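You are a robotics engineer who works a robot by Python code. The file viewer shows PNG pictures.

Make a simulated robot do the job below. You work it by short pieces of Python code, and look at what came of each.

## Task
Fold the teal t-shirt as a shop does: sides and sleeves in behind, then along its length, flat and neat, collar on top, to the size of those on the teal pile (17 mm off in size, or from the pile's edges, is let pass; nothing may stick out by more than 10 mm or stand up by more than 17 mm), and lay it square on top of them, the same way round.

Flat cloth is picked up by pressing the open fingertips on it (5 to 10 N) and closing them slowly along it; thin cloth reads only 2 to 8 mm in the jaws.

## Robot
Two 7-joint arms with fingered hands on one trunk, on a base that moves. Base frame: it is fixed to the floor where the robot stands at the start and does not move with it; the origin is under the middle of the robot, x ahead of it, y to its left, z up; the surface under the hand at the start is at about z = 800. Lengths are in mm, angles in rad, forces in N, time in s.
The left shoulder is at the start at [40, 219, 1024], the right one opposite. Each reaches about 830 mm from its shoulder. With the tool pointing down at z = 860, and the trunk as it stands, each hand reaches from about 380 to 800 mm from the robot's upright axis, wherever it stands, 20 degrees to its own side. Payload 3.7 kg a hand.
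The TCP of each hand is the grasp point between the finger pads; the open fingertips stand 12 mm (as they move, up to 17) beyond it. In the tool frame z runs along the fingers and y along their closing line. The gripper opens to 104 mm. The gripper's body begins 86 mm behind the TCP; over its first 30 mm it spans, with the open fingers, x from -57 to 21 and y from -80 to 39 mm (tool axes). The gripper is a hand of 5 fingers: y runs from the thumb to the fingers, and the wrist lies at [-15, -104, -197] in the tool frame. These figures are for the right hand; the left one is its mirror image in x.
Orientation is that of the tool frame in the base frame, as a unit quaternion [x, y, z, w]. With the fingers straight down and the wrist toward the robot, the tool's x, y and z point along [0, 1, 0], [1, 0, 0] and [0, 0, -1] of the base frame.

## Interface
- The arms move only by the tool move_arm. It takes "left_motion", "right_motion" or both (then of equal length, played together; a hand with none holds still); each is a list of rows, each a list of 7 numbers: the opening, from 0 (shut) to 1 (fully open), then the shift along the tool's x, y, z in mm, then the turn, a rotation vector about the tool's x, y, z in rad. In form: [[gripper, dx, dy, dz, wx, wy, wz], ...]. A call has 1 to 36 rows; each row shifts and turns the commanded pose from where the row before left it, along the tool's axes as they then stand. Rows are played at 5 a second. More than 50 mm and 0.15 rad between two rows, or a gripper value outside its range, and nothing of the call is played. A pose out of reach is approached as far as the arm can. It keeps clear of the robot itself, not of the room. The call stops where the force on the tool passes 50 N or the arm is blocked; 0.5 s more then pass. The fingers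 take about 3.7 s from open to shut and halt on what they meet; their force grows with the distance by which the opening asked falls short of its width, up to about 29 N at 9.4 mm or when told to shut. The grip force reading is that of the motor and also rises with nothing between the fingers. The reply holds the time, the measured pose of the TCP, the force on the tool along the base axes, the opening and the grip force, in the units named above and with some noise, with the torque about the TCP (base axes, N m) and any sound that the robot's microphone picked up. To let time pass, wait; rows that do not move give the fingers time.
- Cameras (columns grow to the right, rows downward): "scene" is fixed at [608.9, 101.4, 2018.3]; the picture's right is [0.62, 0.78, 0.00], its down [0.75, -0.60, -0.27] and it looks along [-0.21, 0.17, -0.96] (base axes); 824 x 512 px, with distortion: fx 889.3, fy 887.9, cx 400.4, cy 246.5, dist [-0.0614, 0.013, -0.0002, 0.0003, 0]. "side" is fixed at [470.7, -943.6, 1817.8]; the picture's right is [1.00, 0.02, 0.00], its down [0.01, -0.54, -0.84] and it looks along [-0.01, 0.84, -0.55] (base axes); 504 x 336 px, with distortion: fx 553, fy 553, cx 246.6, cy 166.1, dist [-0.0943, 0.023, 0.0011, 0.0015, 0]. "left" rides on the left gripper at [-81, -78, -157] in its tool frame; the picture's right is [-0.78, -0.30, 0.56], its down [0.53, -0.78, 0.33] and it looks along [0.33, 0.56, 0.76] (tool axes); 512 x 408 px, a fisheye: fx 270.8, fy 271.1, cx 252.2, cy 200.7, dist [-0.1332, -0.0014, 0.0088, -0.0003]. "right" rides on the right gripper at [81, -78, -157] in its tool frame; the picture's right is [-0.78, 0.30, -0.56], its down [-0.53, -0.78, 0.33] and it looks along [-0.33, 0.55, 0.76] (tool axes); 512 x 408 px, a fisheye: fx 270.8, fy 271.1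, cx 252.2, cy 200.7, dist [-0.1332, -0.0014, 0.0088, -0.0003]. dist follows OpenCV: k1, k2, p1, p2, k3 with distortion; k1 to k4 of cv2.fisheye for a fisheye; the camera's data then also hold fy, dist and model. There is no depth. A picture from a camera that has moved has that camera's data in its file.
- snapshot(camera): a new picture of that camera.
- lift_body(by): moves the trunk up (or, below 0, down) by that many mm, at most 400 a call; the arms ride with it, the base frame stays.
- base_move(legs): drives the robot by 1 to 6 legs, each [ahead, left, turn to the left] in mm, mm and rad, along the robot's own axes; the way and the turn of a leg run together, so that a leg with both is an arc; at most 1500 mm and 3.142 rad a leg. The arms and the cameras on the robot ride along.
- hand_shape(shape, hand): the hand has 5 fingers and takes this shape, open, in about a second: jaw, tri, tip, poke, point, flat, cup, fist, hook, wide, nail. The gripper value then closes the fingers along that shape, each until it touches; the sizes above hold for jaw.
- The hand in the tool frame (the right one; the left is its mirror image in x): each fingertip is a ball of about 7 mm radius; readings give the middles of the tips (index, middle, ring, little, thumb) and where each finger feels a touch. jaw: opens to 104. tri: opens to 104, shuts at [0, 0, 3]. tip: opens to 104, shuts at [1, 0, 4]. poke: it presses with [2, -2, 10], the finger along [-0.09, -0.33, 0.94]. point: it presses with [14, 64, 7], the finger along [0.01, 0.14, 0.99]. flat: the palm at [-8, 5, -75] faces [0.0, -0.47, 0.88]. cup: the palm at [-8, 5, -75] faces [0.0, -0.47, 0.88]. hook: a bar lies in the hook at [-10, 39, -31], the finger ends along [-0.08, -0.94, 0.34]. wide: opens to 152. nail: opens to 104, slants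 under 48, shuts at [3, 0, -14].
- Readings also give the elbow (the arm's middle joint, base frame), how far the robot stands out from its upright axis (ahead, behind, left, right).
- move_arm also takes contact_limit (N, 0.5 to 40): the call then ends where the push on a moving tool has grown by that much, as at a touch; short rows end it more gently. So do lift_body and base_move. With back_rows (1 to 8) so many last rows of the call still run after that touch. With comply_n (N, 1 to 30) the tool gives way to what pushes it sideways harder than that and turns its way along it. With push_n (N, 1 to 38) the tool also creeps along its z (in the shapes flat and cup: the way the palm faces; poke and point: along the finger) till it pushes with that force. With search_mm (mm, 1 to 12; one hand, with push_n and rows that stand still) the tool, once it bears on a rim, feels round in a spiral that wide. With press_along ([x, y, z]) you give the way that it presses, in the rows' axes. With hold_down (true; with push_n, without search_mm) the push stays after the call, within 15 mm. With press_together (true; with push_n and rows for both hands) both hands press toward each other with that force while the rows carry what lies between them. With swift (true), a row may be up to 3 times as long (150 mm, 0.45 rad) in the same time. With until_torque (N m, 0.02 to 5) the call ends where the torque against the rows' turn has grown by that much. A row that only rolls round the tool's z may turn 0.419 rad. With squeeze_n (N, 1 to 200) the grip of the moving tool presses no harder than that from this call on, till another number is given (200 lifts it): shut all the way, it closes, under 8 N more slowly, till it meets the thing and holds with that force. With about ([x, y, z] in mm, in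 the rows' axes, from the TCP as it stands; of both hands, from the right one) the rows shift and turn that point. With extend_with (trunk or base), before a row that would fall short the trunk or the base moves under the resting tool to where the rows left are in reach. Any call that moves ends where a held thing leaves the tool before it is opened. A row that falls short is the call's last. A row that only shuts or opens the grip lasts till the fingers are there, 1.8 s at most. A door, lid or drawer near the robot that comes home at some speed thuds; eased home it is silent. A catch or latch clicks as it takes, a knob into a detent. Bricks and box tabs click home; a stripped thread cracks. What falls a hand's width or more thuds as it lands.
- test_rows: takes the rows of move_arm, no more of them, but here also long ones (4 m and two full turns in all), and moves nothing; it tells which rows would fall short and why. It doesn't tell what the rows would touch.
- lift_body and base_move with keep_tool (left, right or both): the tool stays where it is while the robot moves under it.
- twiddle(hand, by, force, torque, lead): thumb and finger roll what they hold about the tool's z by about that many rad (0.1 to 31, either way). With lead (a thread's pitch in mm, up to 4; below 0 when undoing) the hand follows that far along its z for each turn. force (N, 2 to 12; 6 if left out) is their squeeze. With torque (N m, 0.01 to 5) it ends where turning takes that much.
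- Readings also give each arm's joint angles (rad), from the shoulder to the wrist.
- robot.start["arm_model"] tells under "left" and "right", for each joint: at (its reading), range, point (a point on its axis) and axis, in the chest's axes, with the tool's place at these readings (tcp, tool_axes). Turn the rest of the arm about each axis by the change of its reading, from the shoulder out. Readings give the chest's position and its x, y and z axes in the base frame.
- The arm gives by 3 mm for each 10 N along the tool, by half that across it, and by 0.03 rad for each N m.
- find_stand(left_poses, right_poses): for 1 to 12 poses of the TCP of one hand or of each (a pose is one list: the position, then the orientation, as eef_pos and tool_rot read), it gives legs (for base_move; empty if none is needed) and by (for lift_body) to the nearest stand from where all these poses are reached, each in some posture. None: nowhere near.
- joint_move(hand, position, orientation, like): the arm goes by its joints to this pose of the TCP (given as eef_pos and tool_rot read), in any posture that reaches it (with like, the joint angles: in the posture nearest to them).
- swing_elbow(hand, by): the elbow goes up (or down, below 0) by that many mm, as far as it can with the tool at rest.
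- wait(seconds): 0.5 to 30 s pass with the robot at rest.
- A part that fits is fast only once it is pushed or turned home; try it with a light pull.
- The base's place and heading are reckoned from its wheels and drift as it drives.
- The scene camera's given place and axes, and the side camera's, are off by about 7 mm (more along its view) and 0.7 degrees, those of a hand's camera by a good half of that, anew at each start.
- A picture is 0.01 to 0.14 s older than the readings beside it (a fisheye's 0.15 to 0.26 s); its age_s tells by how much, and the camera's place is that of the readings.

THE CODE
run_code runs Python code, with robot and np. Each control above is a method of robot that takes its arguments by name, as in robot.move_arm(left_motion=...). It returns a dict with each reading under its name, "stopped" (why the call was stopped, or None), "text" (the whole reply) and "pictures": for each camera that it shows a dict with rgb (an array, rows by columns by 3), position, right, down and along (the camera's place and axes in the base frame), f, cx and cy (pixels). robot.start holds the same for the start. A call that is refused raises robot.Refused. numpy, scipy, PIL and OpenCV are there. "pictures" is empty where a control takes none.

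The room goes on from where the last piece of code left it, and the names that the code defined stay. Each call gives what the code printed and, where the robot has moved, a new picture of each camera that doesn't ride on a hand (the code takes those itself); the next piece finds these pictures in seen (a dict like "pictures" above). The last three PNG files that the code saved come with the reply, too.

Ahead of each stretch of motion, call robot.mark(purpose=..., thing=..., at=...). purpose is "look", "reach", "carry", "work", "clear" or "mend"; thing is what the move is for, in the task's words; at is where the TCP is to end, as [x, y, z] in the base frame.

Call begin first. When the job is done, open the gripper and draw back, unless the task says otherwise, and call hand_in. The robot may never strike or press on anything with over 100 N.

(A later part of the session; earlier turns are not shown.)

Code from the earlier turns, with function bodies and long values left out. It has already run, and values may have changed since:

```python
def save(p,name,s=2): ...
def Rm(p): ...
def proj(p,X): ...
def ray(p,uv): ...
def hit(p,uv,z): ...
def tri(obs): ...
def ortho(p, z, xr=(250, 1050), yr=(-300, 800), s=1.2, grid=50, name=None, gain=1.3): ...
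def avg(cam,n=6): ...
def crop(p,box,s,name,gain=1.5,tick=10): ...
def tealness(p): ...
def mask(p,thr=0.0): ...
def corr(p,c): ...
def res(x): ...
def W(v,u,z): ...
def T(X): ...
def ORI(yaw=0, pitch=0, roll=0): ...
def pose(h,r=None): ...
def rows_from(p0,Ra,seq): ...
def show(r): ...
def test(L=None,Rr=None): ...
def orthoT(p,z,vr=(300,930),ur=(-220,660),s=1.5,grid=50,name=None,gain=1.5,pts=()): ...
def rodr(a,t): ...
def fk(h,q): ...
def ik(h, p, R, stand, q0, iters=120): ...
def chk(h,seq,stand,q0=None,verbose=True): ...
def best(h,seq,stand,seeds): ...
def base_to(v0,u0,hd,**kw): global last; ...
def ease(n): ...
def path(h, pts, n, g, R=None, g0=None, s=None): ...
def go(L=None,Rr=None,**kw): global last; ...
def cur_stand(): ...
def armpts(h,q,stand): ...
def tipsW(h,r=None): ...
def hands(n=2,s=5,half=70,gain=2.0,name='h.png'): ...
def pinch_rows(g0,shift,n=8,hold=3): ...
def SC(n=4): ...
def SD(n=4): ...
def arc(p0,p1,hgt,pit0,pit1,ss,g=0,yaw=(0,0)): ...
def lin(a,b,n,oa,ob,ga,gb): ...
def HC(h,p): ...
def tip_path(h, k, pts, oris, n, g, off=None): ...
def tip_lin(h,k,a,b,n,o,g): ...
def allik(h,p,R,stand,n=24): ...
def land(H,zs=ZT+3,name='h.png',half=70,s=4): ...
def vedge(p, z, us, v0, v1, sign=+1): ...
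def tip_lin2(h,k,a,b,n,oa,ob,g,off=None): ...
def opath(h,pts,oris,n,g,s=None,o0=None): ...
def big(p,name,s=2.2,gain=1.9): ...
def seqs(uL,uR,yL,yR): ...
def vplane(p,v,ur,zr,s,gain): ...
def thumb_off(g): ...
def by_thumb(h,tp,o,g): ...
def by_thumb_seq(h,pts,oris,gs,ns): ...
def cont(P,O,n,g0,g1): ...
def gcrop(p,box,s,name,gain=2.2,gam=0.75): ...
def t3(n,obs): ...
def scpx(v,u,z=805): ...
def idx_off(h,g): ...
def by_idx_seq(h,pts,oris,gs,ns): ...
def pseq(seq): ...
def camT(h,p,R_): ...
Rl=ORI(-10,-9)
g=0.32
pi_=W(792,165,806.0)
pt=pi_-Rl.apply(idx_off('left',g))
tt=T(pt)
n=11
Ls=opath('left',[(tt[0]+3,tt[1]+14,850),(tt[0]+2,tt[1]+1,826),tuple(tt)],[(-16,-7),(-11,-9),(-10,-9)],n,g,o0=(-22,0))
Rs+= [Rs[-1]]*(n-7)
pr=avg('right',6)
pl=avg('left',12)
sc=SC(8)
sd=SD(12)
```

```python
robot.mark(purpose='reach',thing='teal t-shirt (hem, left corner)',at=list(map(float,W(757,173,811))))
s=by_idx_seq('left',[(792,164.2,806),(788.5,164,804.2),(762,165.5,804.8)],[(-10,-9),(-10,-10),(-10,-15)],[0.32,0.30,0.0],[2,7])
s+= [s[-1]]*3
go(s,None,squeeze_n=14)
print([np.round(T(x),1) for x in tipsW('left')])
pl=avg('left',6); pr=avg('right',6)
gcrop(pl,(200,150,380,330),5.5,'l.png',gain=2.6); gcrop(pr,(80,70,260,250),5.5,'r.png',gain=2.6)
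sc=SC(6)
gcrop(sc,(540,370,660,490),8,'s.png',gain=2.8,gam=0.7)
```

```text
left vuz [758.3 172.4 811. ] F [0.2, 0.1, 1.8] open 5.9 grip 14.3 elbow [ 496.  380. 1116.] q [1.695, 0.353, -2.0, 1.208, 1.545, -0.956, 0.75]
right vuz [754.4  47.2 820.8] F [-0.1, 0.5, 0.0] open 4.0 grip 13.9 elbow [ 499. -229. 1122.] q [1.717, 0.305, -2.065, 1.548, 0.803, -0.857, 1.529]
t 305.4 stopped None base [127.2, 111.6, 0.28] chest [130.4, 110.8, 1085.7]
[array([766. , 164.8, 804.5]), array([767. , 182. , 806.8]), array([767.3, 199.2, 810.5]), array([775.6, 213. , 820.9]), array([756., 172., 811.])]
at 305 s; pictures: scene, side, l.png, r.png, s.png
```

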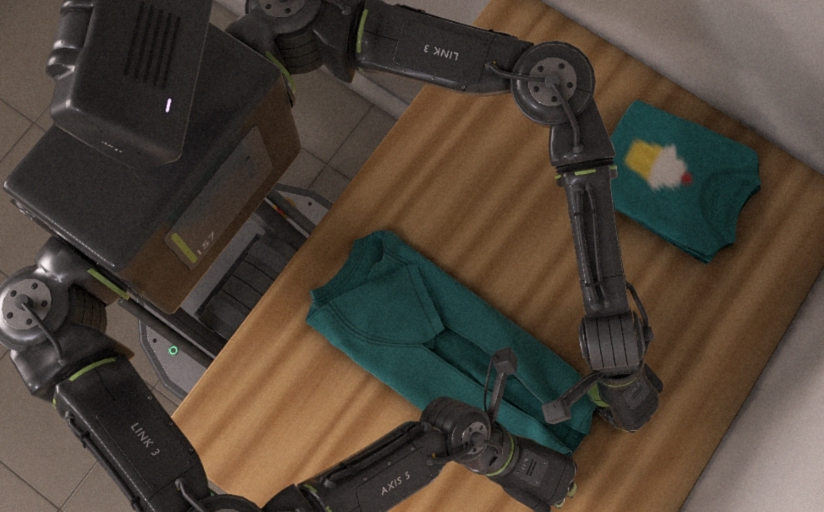

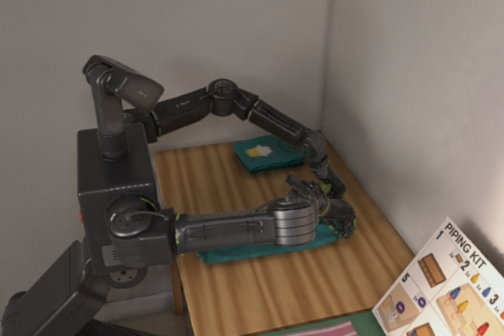

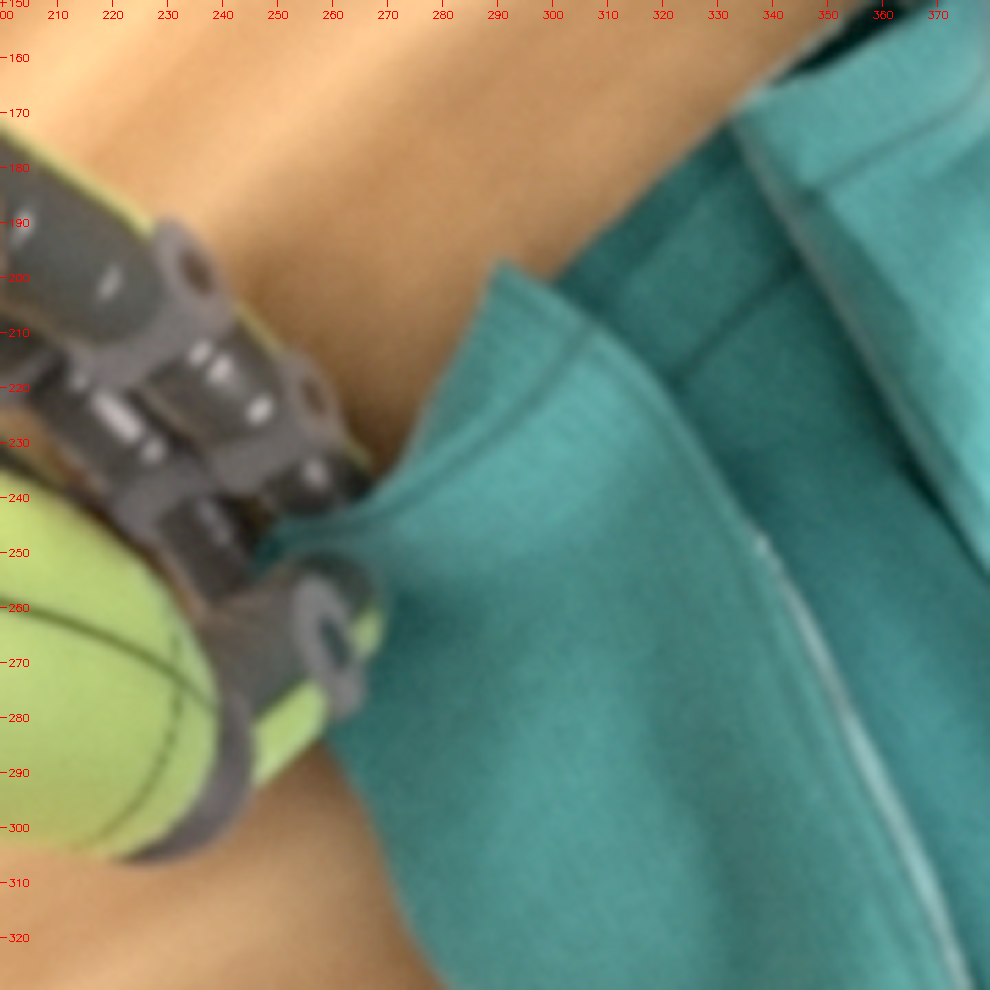

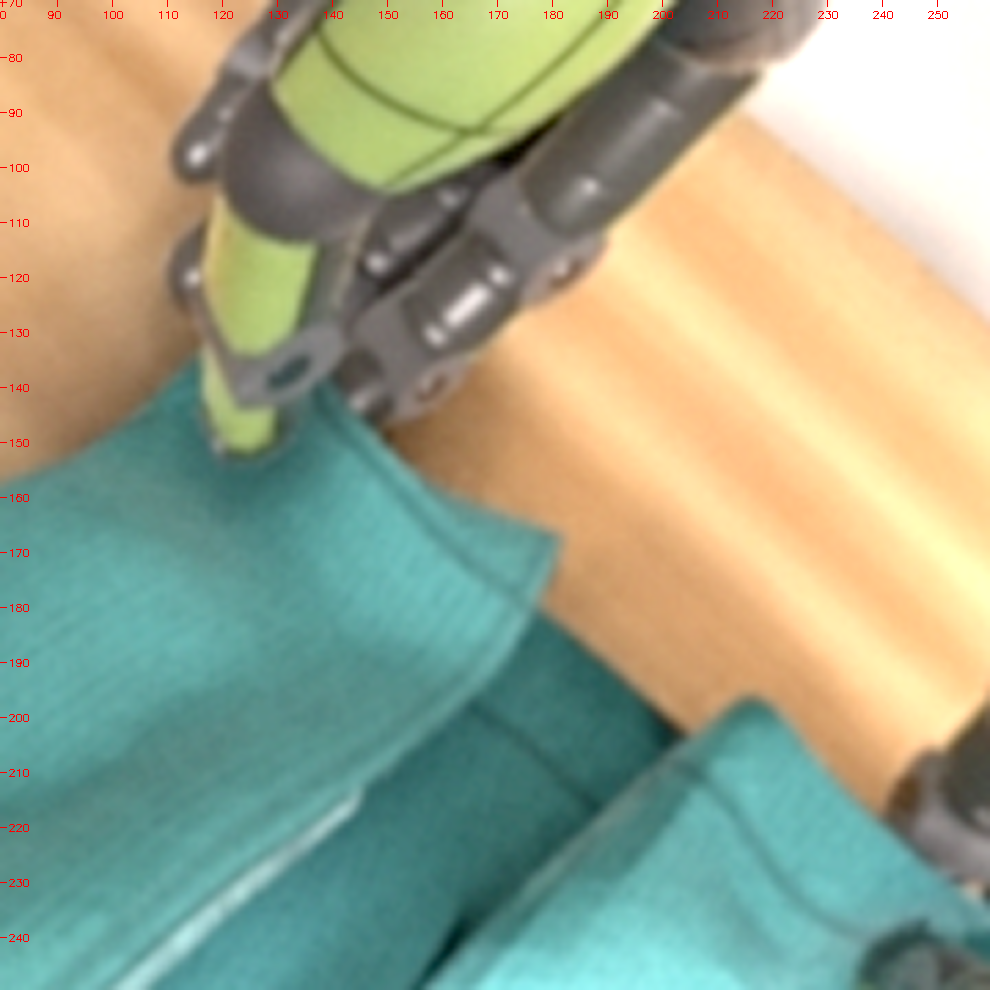

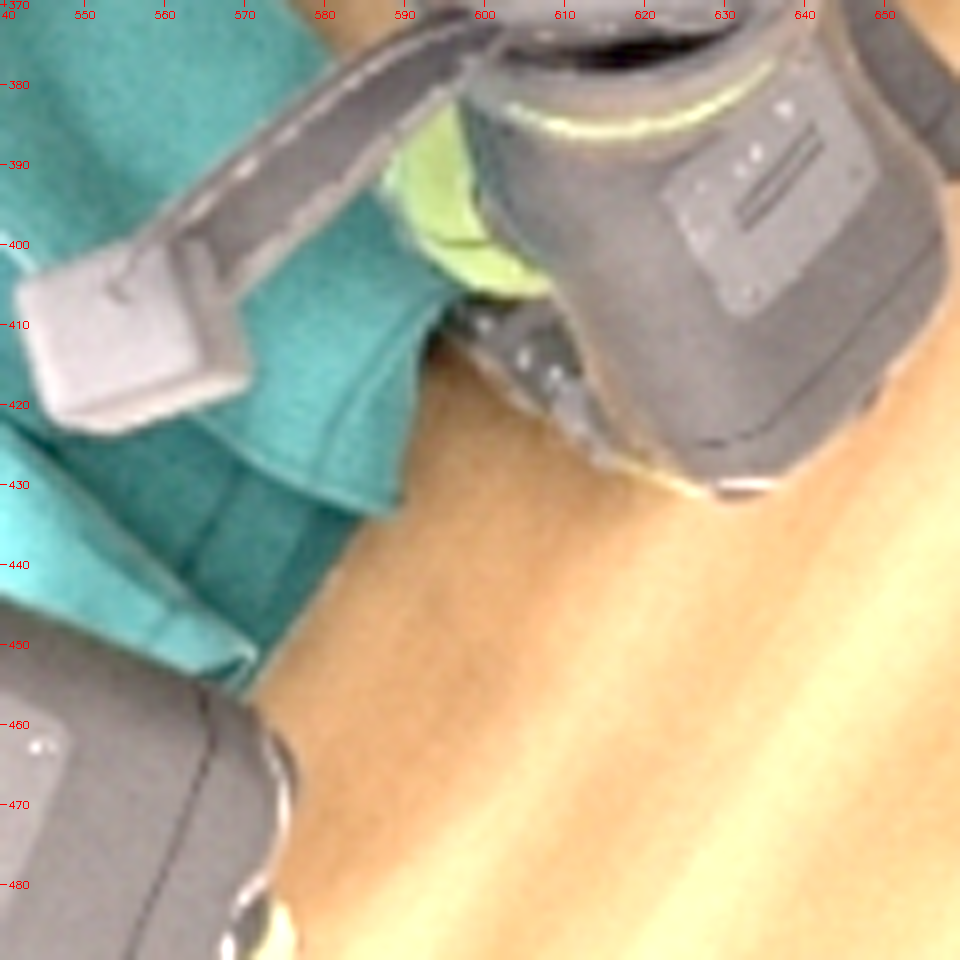

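```python
print(cur_stand())
uL,uR=172.5,47.5
LA=opath('left',[(748,uL,838),(722,uL,882),(672,uL,922)],[(-10,-12),(-10,-4),(-10,4)],14,0.0,o0=(-10,-15))
RA=opath('right',[(746,uR,841),(722,uR,882),(672,uR,922)],[(10,12),(10,17),(10,24)],14,0.0,o0=(10,10))
for a,b in zip(LA,RA):
    ca=camT('left',a[0],a[1]); cb=camT('right',b[0],b[1])
    print(np.round(T(a[0])),np.round(T(b[0])),np.round(ca-cb),round(np.linalg.norm(ca-cb)))
test(LA,RA)
st=cur_stand()
ql=chk('left',LA[::4]+[LA[-1]],st); qr=chk('right',RA[::4]+[RA[-1]],st)
print(type(ql))
```

```text
(np.float64(156.35371493950154), np.float64(69.52924438405107), np.float64(-0.337181736336947), 1085.7)
[758. 172. 813.] [754.  47. 823.] [ 72. -10.  21.] 76
[756. 172. 819.] [752.  47. 828.] [ 72. -10.  22.] 76
[753. 172. 827.] [749.  47. 835.] [71. -9. 24.] 75
[748. 172. 838.] [744.  48. 845.] [70. -8. 26.] 75
[742. 173. 850.] [738.  48. 856.] [67. -6. 28.] 73
[735. 172. 863.] [732.  48. 868.] [63. -5. 30.] 70
[727. 173. 876.] [724.  47. 880.] [59. -3. 31.] 67
[717. 173. 887.] [715.  48. 890.] [55. -1. 33.] 65
[707. 172. 897.] [705.  48. 900.] [53.  0. 35.] 63
[697. 173. 906.] [695.  48. 907.] [50.  2. 36.] 62
[687. 173. 913.] [686.  47. 914.] [48.  3. 38.] 61
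[679. 172. 918.] [679.  48. 918.] [47.  4. 39.] 61
[674. 172. 921.] [674.  48. 921.] [46.  4. 39.] 61
[672. 172. 922.] [672.  47. 922.] [46.  4. 39.] 61
every row is in reach
left fingertips at the last pose, as now bent (base frame): [[607.0, 350.0, 918.0], [603.0, 367.0, 919.0], [598.0, 384.0, 922.0], [597.0, 399.0, 934.0], [593.0, 354.0, 921.0]]
right fingertips at the last pose, as now bent (base frame): [[636.0, 245.0, 921.0], [642.0, 229.0, 922.0], [645.0, 213.0, 923.0], [649.0, 198.0, 935.0], [628.0, 236.0, 921.0]]
left [758. 172. 813.] err 0.0 0.0 elb [ 499.  381. 1116.] q [ 1.69  0.37 -2.    1.21  1.55 -0.95  0.74]
left [742. 173. 850.] err 0.1 0.0 elb [ 486.  405. 1145.] q [ 1.8   0.45 -2.02  1.42  1.46 -0.94  0.89]
left [707. 172. 897.] err 0.0 0.0 elb [ 458.  441. 1181.] q [ 1.95  0.57 -2.05  1.75  1.24 -0.93  1.18]
left [674. 172. 921.] err 0.0 0.0 elb [ 439.  461. 1195.] q [ 2.03  0.65 -2.05  1.96  1.11 -0.98  1.35]
left [672. 172. 922.] err 0.0 0.0 elb [ 438.  462. 1195.] q [ 2.03  0.65 -2.05  1.97  1.1  -0.98  1.36]
right [754.  47. 823.] err 0.1 0.0 elb [ 501. -230. 1120.] q [ 1.71  0.3  -2.06  1.55  0.79 -0.87  1.55]
right [738.  48. 856.] err 0.0 0.0 elb [ 494. -243. 1138.] q [ 1.77  0.34 -2.04  1.69  0.72 -0.95  1.62]
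right [705.  48. 900.] err 0.1 0.0 elb [ 484. -261. 1160.] q [ 1.85  0.4  -2.02  1.91  0.62 -1.09  1.75]
right [674.  48. 921.] err 0.0 0.0 elb [ 478. -268. 1169.] q [ 1.89  0.43 -2.01  2.07  0.54 -1.22  1.84]
right [672.  47. 922.] err 0.0 0.0 elb [ 478. -269. 1170.] q [ 1.89  0.43 -2.01  2.08  0.54 -1.23  1.84]
<class 'numpy.float64'>
at 305 s; pictures: scene, side
```

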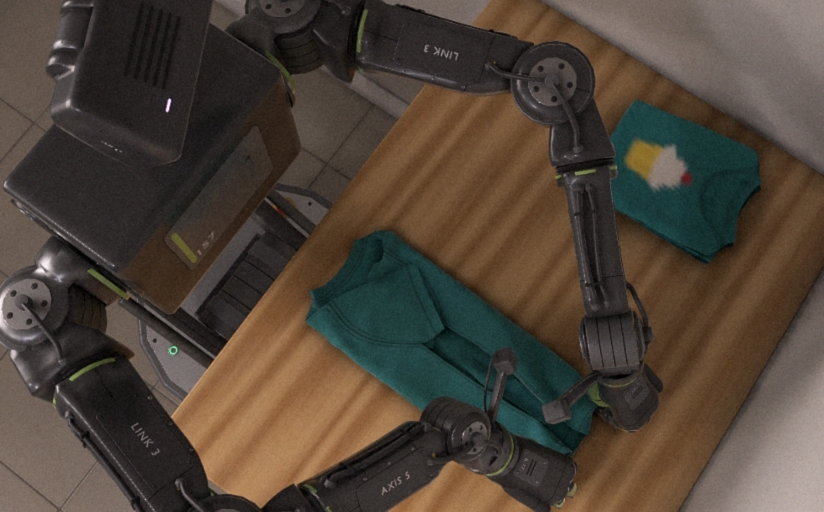

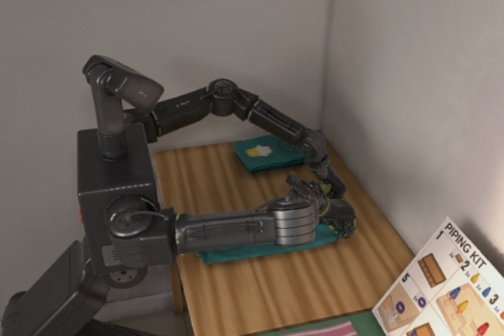

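```python
qL=np.array([2.03,0.65,-2.05,1.97,1.1,-0.98,1.36]); qR=np.array([1.89,0.43,-2.01,2.08,0.54,-1.23,1.84])
for back in (190,220):
    st2=(156.4-back,70,0,1086)
    v1=672-back
    Lc=cont([(v1,uL,922),(430,uL,890),(410,uL,850),(403,uL,828)],[(-10,4),(-10,10),(-10,17),(-10,20)],5,0,0)
    Rc=cont([(v1,uR,922),(430,uR,890),(410,uR,850),(403,uR,828)],[(10,24),(10,30),(10,37),(10,40)],5,0,0)
    chk('left',Lc,st2,q0=qL); chk('right',Rc,st2,q0=qR)
```

```text
left [450. 172. 908.] err 0.0 0.0 elb [ 243.  473. 1189.] q [ 2.01  0.68 -2.07  2.13  0.93 -1.03  1.53]
left [429. 172. 888.] err 0.1 0.0 elb [ 244.  478. 1174.] q [ 1.96  0.7  -2.1   2.25  0.73 -1.1   1.69]
left [416. 173. 864.] err 0.1 0.0 elb [ 250.  480. 1151.] q [ 1.87  0.71 -2.14  2.32  0.5  -1.18  1.82]
left [408. 172. 843.] err 0.0 0.0 elb [ 256.  478. 1129.] q [ 1.78  0.7  -2.17  2.36  0.31 -1.26  1.9 ]
left [403. 172. 828.] err 0.0 0.0 elb [ 260.  476. 1112.] q [ 1.71  0.69 -2.2   2.36  0.19 -1.3   1.94]
right [450.  48. 908.] err 0.0 0.0 elb [ 294. -265. 1158.] q [ 1.85  0.42 -2.04  2.2   0.42 -1.37  1.95]
right [429.  47. 888.] err 0.0 0.0 elb [ 301. -256. 1138.] q [ 1.78  0.39 -2.1   2.27  0.27 -1.5   2.04]
right [416.  47. 864.] err 0.0 0.0 elb [ 309. -242. 1111.] q [ 1.69  0.34 -2.18  2.29  0.09 -1.62  2.11]
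right [408.  48. 843.] err 0.0 0.0 elb [ 314. -231. 1087.] q [ 1.62  0.3  -2.25  2.27 -0.04 -1.71  2.16]
right [403.  48. 828.] err 0.0 0.0 elb [ 315. -223. 1070.] q [ 1.56  0.27 -2.29  2.25 -0.12 -1.76  2.19]
left [436. 172. 900.] err 0.1 0.0 elb [ 218.  470. 1182.] q [ 1.98  0.67 -2.08  2.09  0.88 -1.01  1.54]
left [423. 173. 878.] err 0.1 0.0 elb [ 221.  475. 1164.] q [ 1.91  0.69 -2.11  2.18  0.66 -1.06  1.69]
left [413. 172. 858.] err 0.0 0.0 elb [ 224.  477. 1143.] q [ 1.83  0.7  -2.13  2.23  0.47 -1.12  1.79]
left [407. 172. 841.] err 0.0 0.0 elb [ 227.  477. 1125.] q [ 1.76  0.7  -2.15  2.26  0.32 -1.18  1.86]
left [403. 172. 828.] err 0.0 0.0 elb [ 230.  477. 1112.] q [ 1.71  0.69 -2.17  2.26  0.23 -1.21  1.9 ]
right [436.  47. 900.] err 0.1 0.0 elb [ 266. -265. 1150.] q [ 1.82  0.42 -2.06  2.16  0.36 -1.34  1.95]
right [423.  47. 878.] err 0.0 0.0 elb [ 273. -257. 1127.] q [ 1.74  0.39 -2.12  2.19  0.19 -1.45  2.04]
right [413.  48. 858.] err 0.0 0.0 elb [ 278. -249. 1104.] q [ 1.67  0.36 -2.18  2.2   0.05 -1.54  2.09]
right [407.  48. 841.] err 0.0 0.0 elb [ 281. -241. 1085.] q [ 1.61  0.34 -2.22  2.19 -0.06 -1.6   2.13]
right [403.  48. 828.] err 0.0 0.0 elb [ 282. -236. 1072.] q [ 1.57  0.32 -2.26  2.17 -0.12 -1.64  2.16]
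at 305 s; pictures: none, as the robot has not moved
```

```python
robot.mark(purpose='work',thing='teal t-shirt (fold along its length)',at=list(map(float,W(672,110,922))))
go(LA,RA)
pl=avg('left',4); pr=avg('right',4)
big(pl,'l.png'); big(pr,'r.png')
sc=SC(4)
orthoT(sc,800,vr=(300,830),ur=(-60,320),s=2,grid=50,name='o1.png',gain=2.0)
```

```text
left vuz [672.4 173.5 921.1] F [0.0, -0.1, 0.1] open 3.1 grip 13.6 elbow [ 438.  465. 1190.] q [2.004, 0.646, -2.019, 1.96, 1.107, -1.007, 1.34]
right vuz [671.5  48.  921.5] F [0.0, 0.3, -0.1] open 4.0 grip 14.1 elbow [ 476. -267. 1171.] q [1.887, 0.433, -2.005, 2.08, 0.541, -1.232, 1.84]
t 308.5 stopped None base [127.2, 111.6, 0.28] chest [129.6, 110.6, 1086.8]
at 309 s; pictures: scene, side, l.png, r.png, o1.png
```

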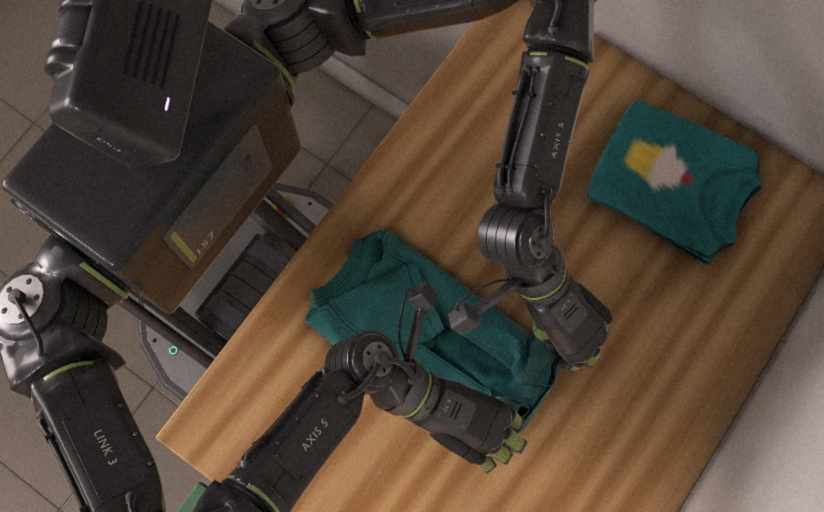

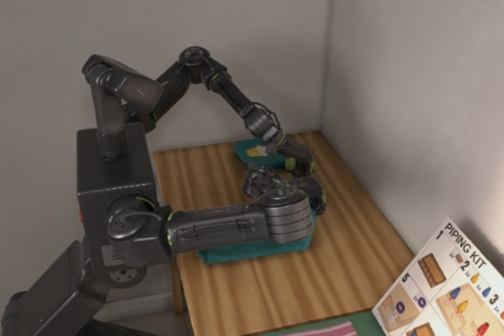

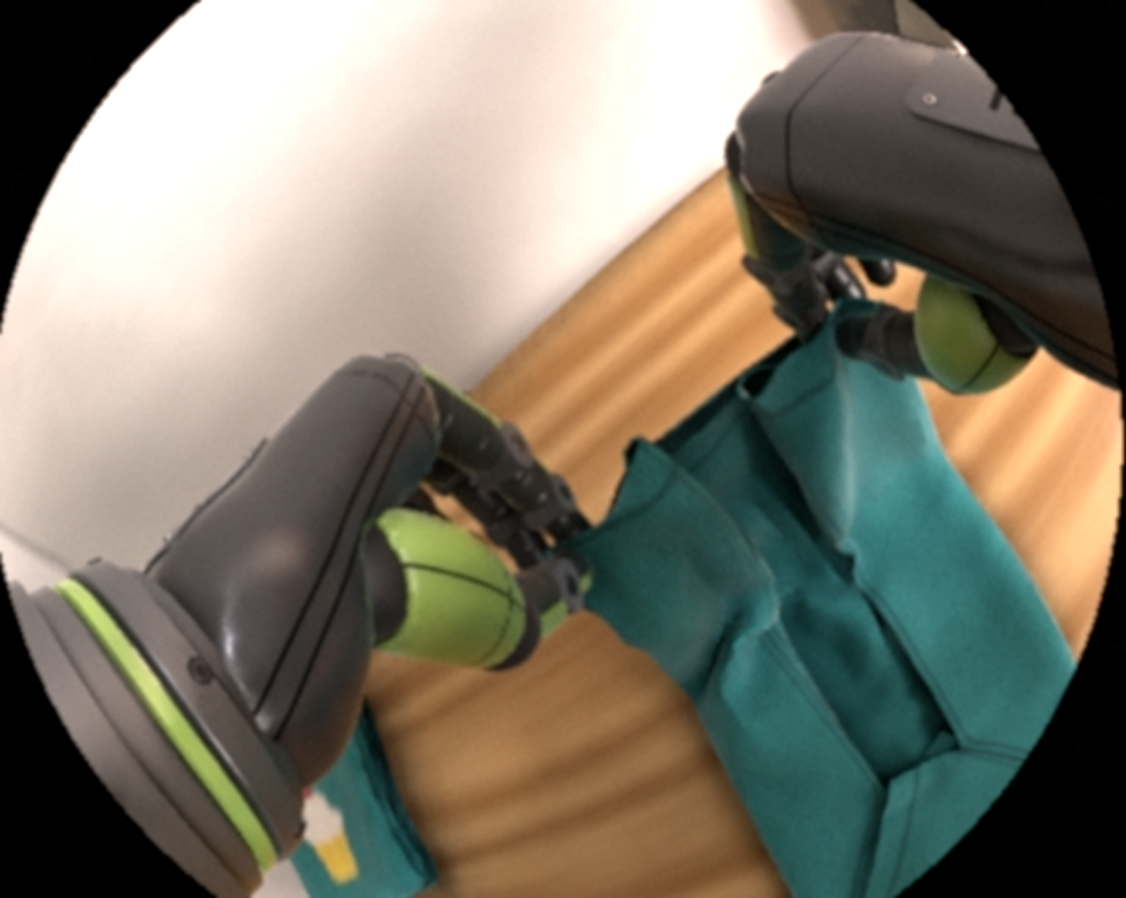

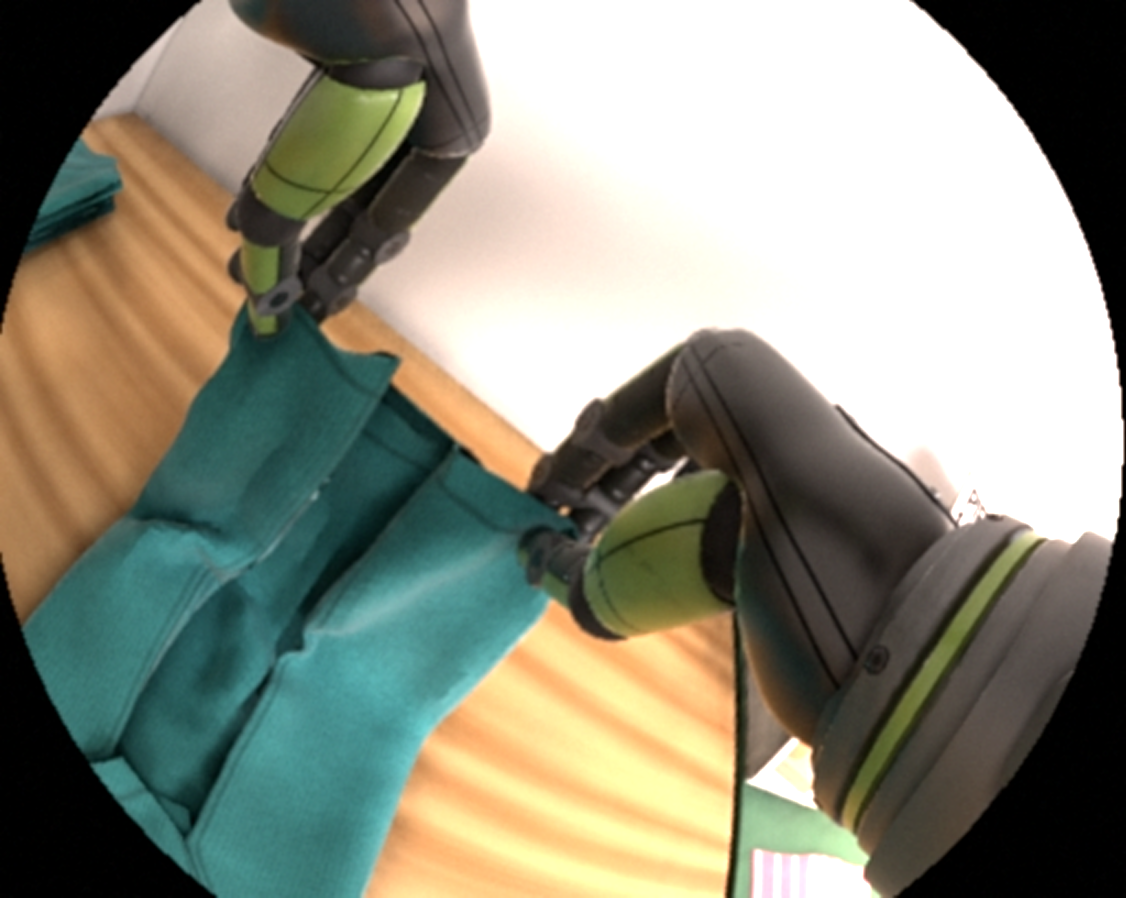

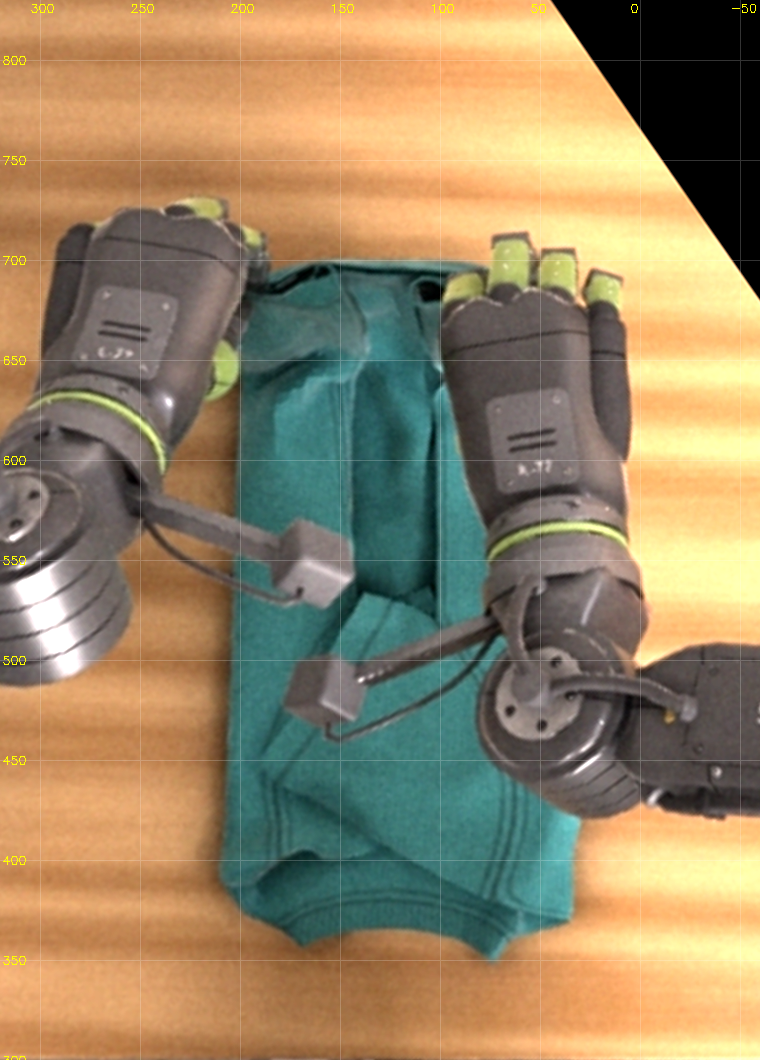

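```python
robot.mark(purpose='work',thing='teal t-shirt (fold along its length)',at=list(map(float,W(472,110,922))))
last=robot.base_move(legs=[[-200,0,0]])
show(last); print(cur_stand())
pl=avg('left',4); pr=avg('right',4)
big(pl,'l.png'); big(pr,'r.png')
sc=SC(4)
orthoT(sc,800,vr=(300,830),ur=(-60,320),s=2,grid=50,name='o1.png',gain=2.0)
```

```text
left vuz [475.2 172.3 921.2] F [0.2, 0.0, 0.0] open 3.1 grip 14.1 elbow [ 241.  465. 1189.] q [2.002, 0.649, -2.018, 1.963, 1.1, -1.002, 1.347]
right vuz [474.7  47.5 922.2] F [0.2, 0.2, 0.2] open 4.0 grip 14.3 elbow [ 278. -267. 1171.] q [1.887, 0.431, -2.005, 2.08, 0.539, -1.237, 1.84]
t 310.8 stopped None base [-62.6, 55.1, 0.286] chest [-59.9, 55.6, 1086.7]
(np.float64(-41.789241444009974), np.float64(70.23552733150254), np.float64(0.006592940741544079), 1086.7)
at 311 s; pictures: scene, side, l.png, r.png, o1.png
```

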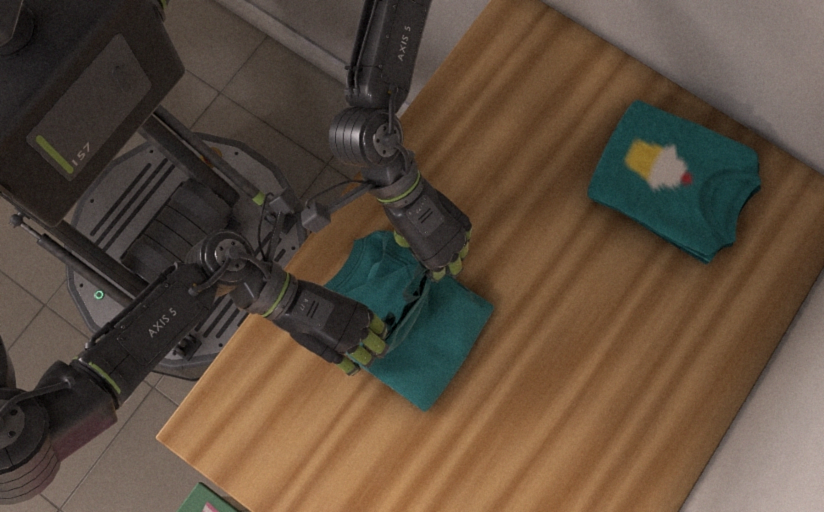

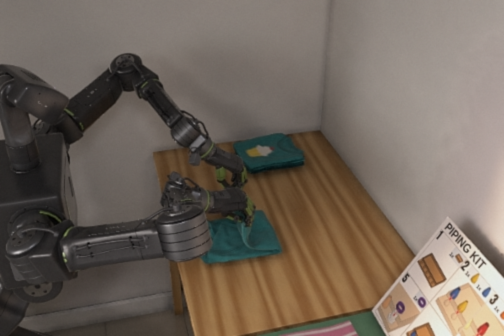

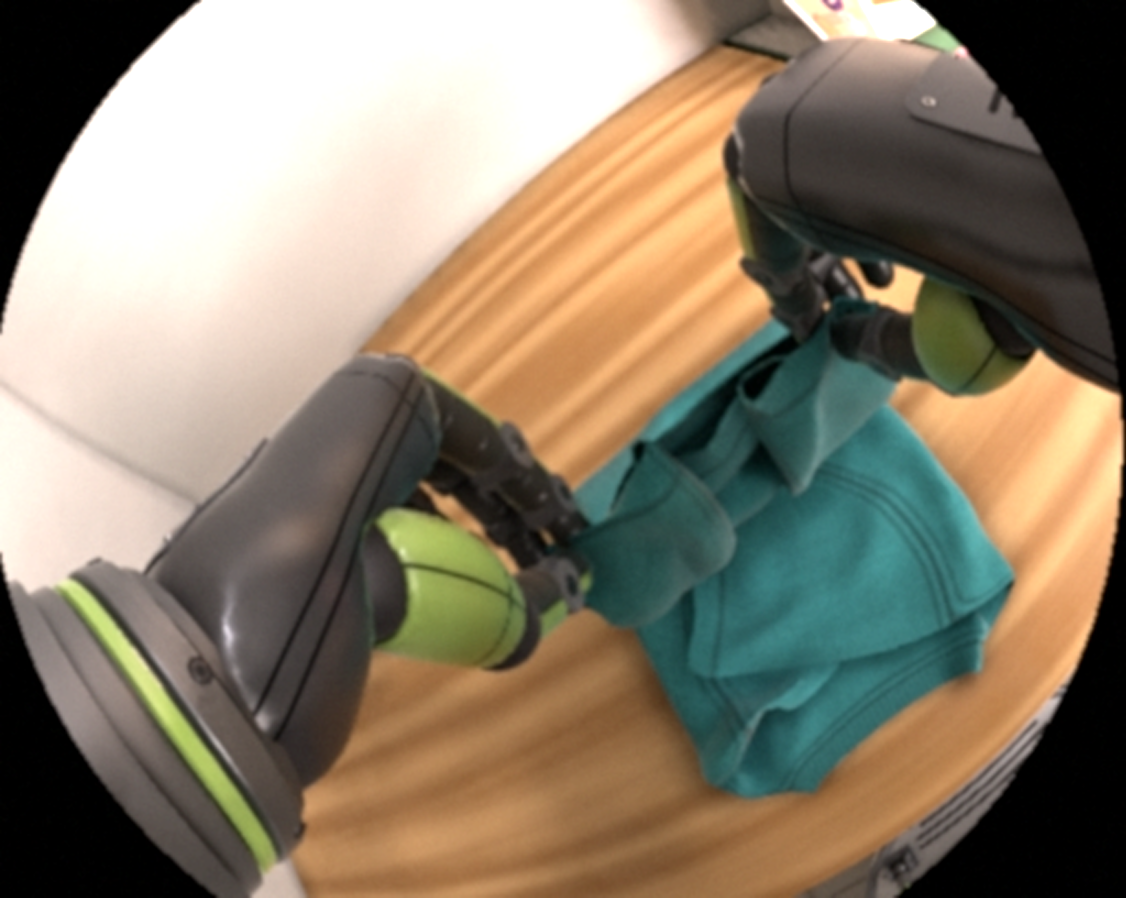

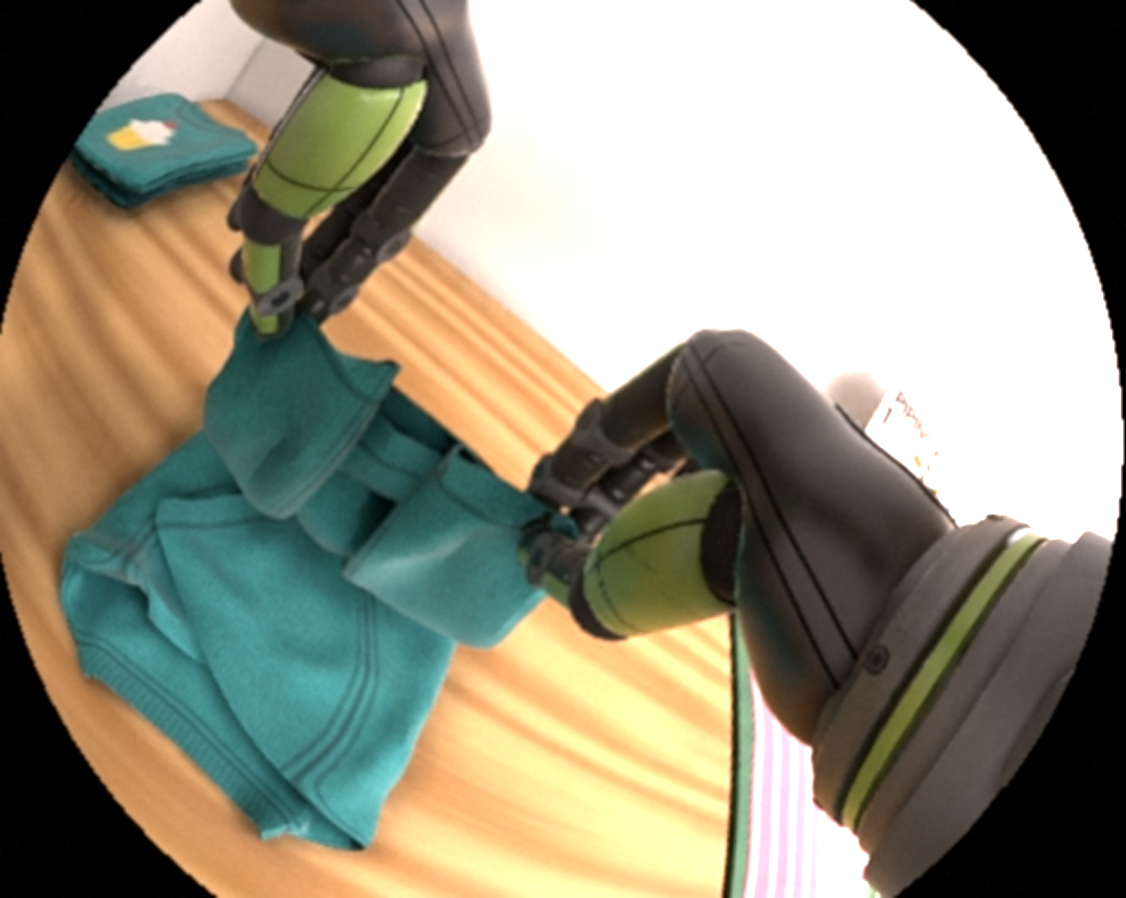

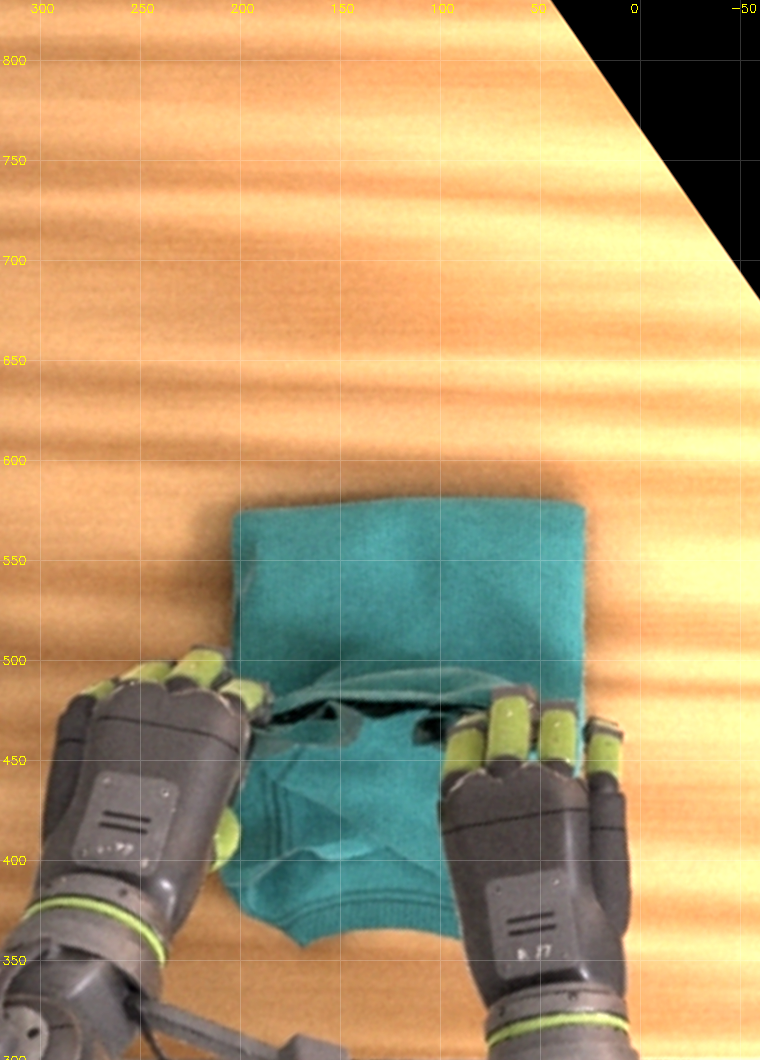

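```python
robot.mark(purpose='work',thing='teal t-shirt (fold along its length)',at=list(map(float,W(400,110,836))))
n=14
LC=opath('left',[(435,173,900),(408,173.5,865),(400,174,836)],[(-10,10),(-10,16),(-10,21)],n,0.0,o0=(-10,4))
RC=opath('right',[(435,47,900),(408,46.5,865),(400,46,836)],[(10,30),(10,36),(10,41)],n,0.0,o0=(10,24))
d=[np.linalg.norm(camT('left',a[0],a[1])-camT('right',b[0],b[1])) for a,b in zip(LC,RC)]
print(np.round(d))
from io import StringIO
r=robot.test_rows(left_motion=rows_from(*pose('left'),LC) if False else None) if False else None
test(LC,RC)
```

```text
[60. 60. 60. 61. 61. 61. 62. 62. 62. 63. 63. 63. 63. 64.]
every row is in reach
left fingertips at the last pose, as now bent (base frame): [[346.0, 275.0, 836.0], [341.0, 291.0, 836.0], [334.0, 307.0, 837.0], [330.0, 322.0, 849.0], [332.0, 279.0, 834.0]]
right fingertips at the last pose, as now bent (base frame): [[375.0, 167.0, 838.0], [382.0, 151.0, 838.0], [385.0, 134.0, 838.0], [386.0, 118.0, 848.0], [369.0, 156.0, 834.0]]
at 311 s; pictures: scene, side
```

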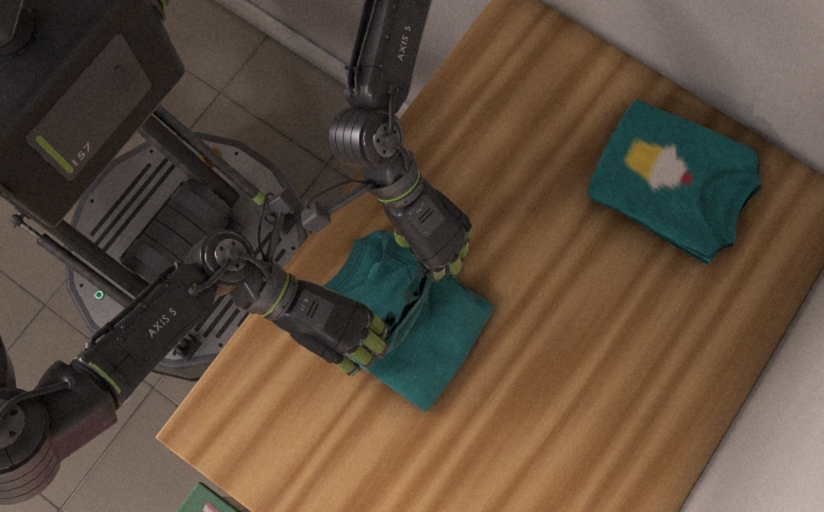

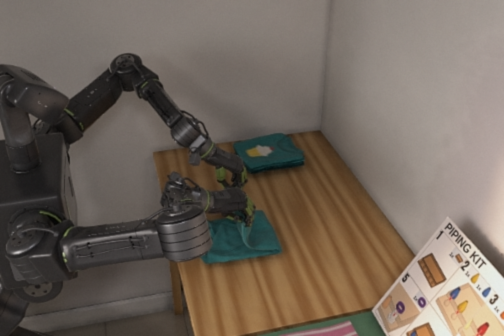

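```python
go(LC,RC)
pl=avg('left',4); pr=avg('right',4)
big(pl,'l.png'); big(pr,'r.png')
sc=SC(4)
orthoT(sc,812,vr=(300,650),ur=(-40,280),s=3,grid=25,name='o1.png',gain=2.0)
```

```text
left vuz [399.6 174.  836.4] F [0.6, -0.1, 0.4] open 3.3 grip 14.4 elbow [ 246.  484. 1106.] q [1.693, 0.723, -2.147, 2.367, 0.201, -1.311, 1.894]
right vuz [399.9  45.9 836.8] F [-0.1, 0.1, 0.4] open 4.0 grip 13.6 elbow [ 297. -245. 1055.] q [1.504, 0.347, -2.21, 2.251, -0.185, -1.737, 2.079]
t 314.0 stopped None base [-62.5, 55.1, 0.286] chest [-60.0, 55.5, 1086.0]
at 314 s; pictures: scene, side, l.png, r.png, o1.png
```

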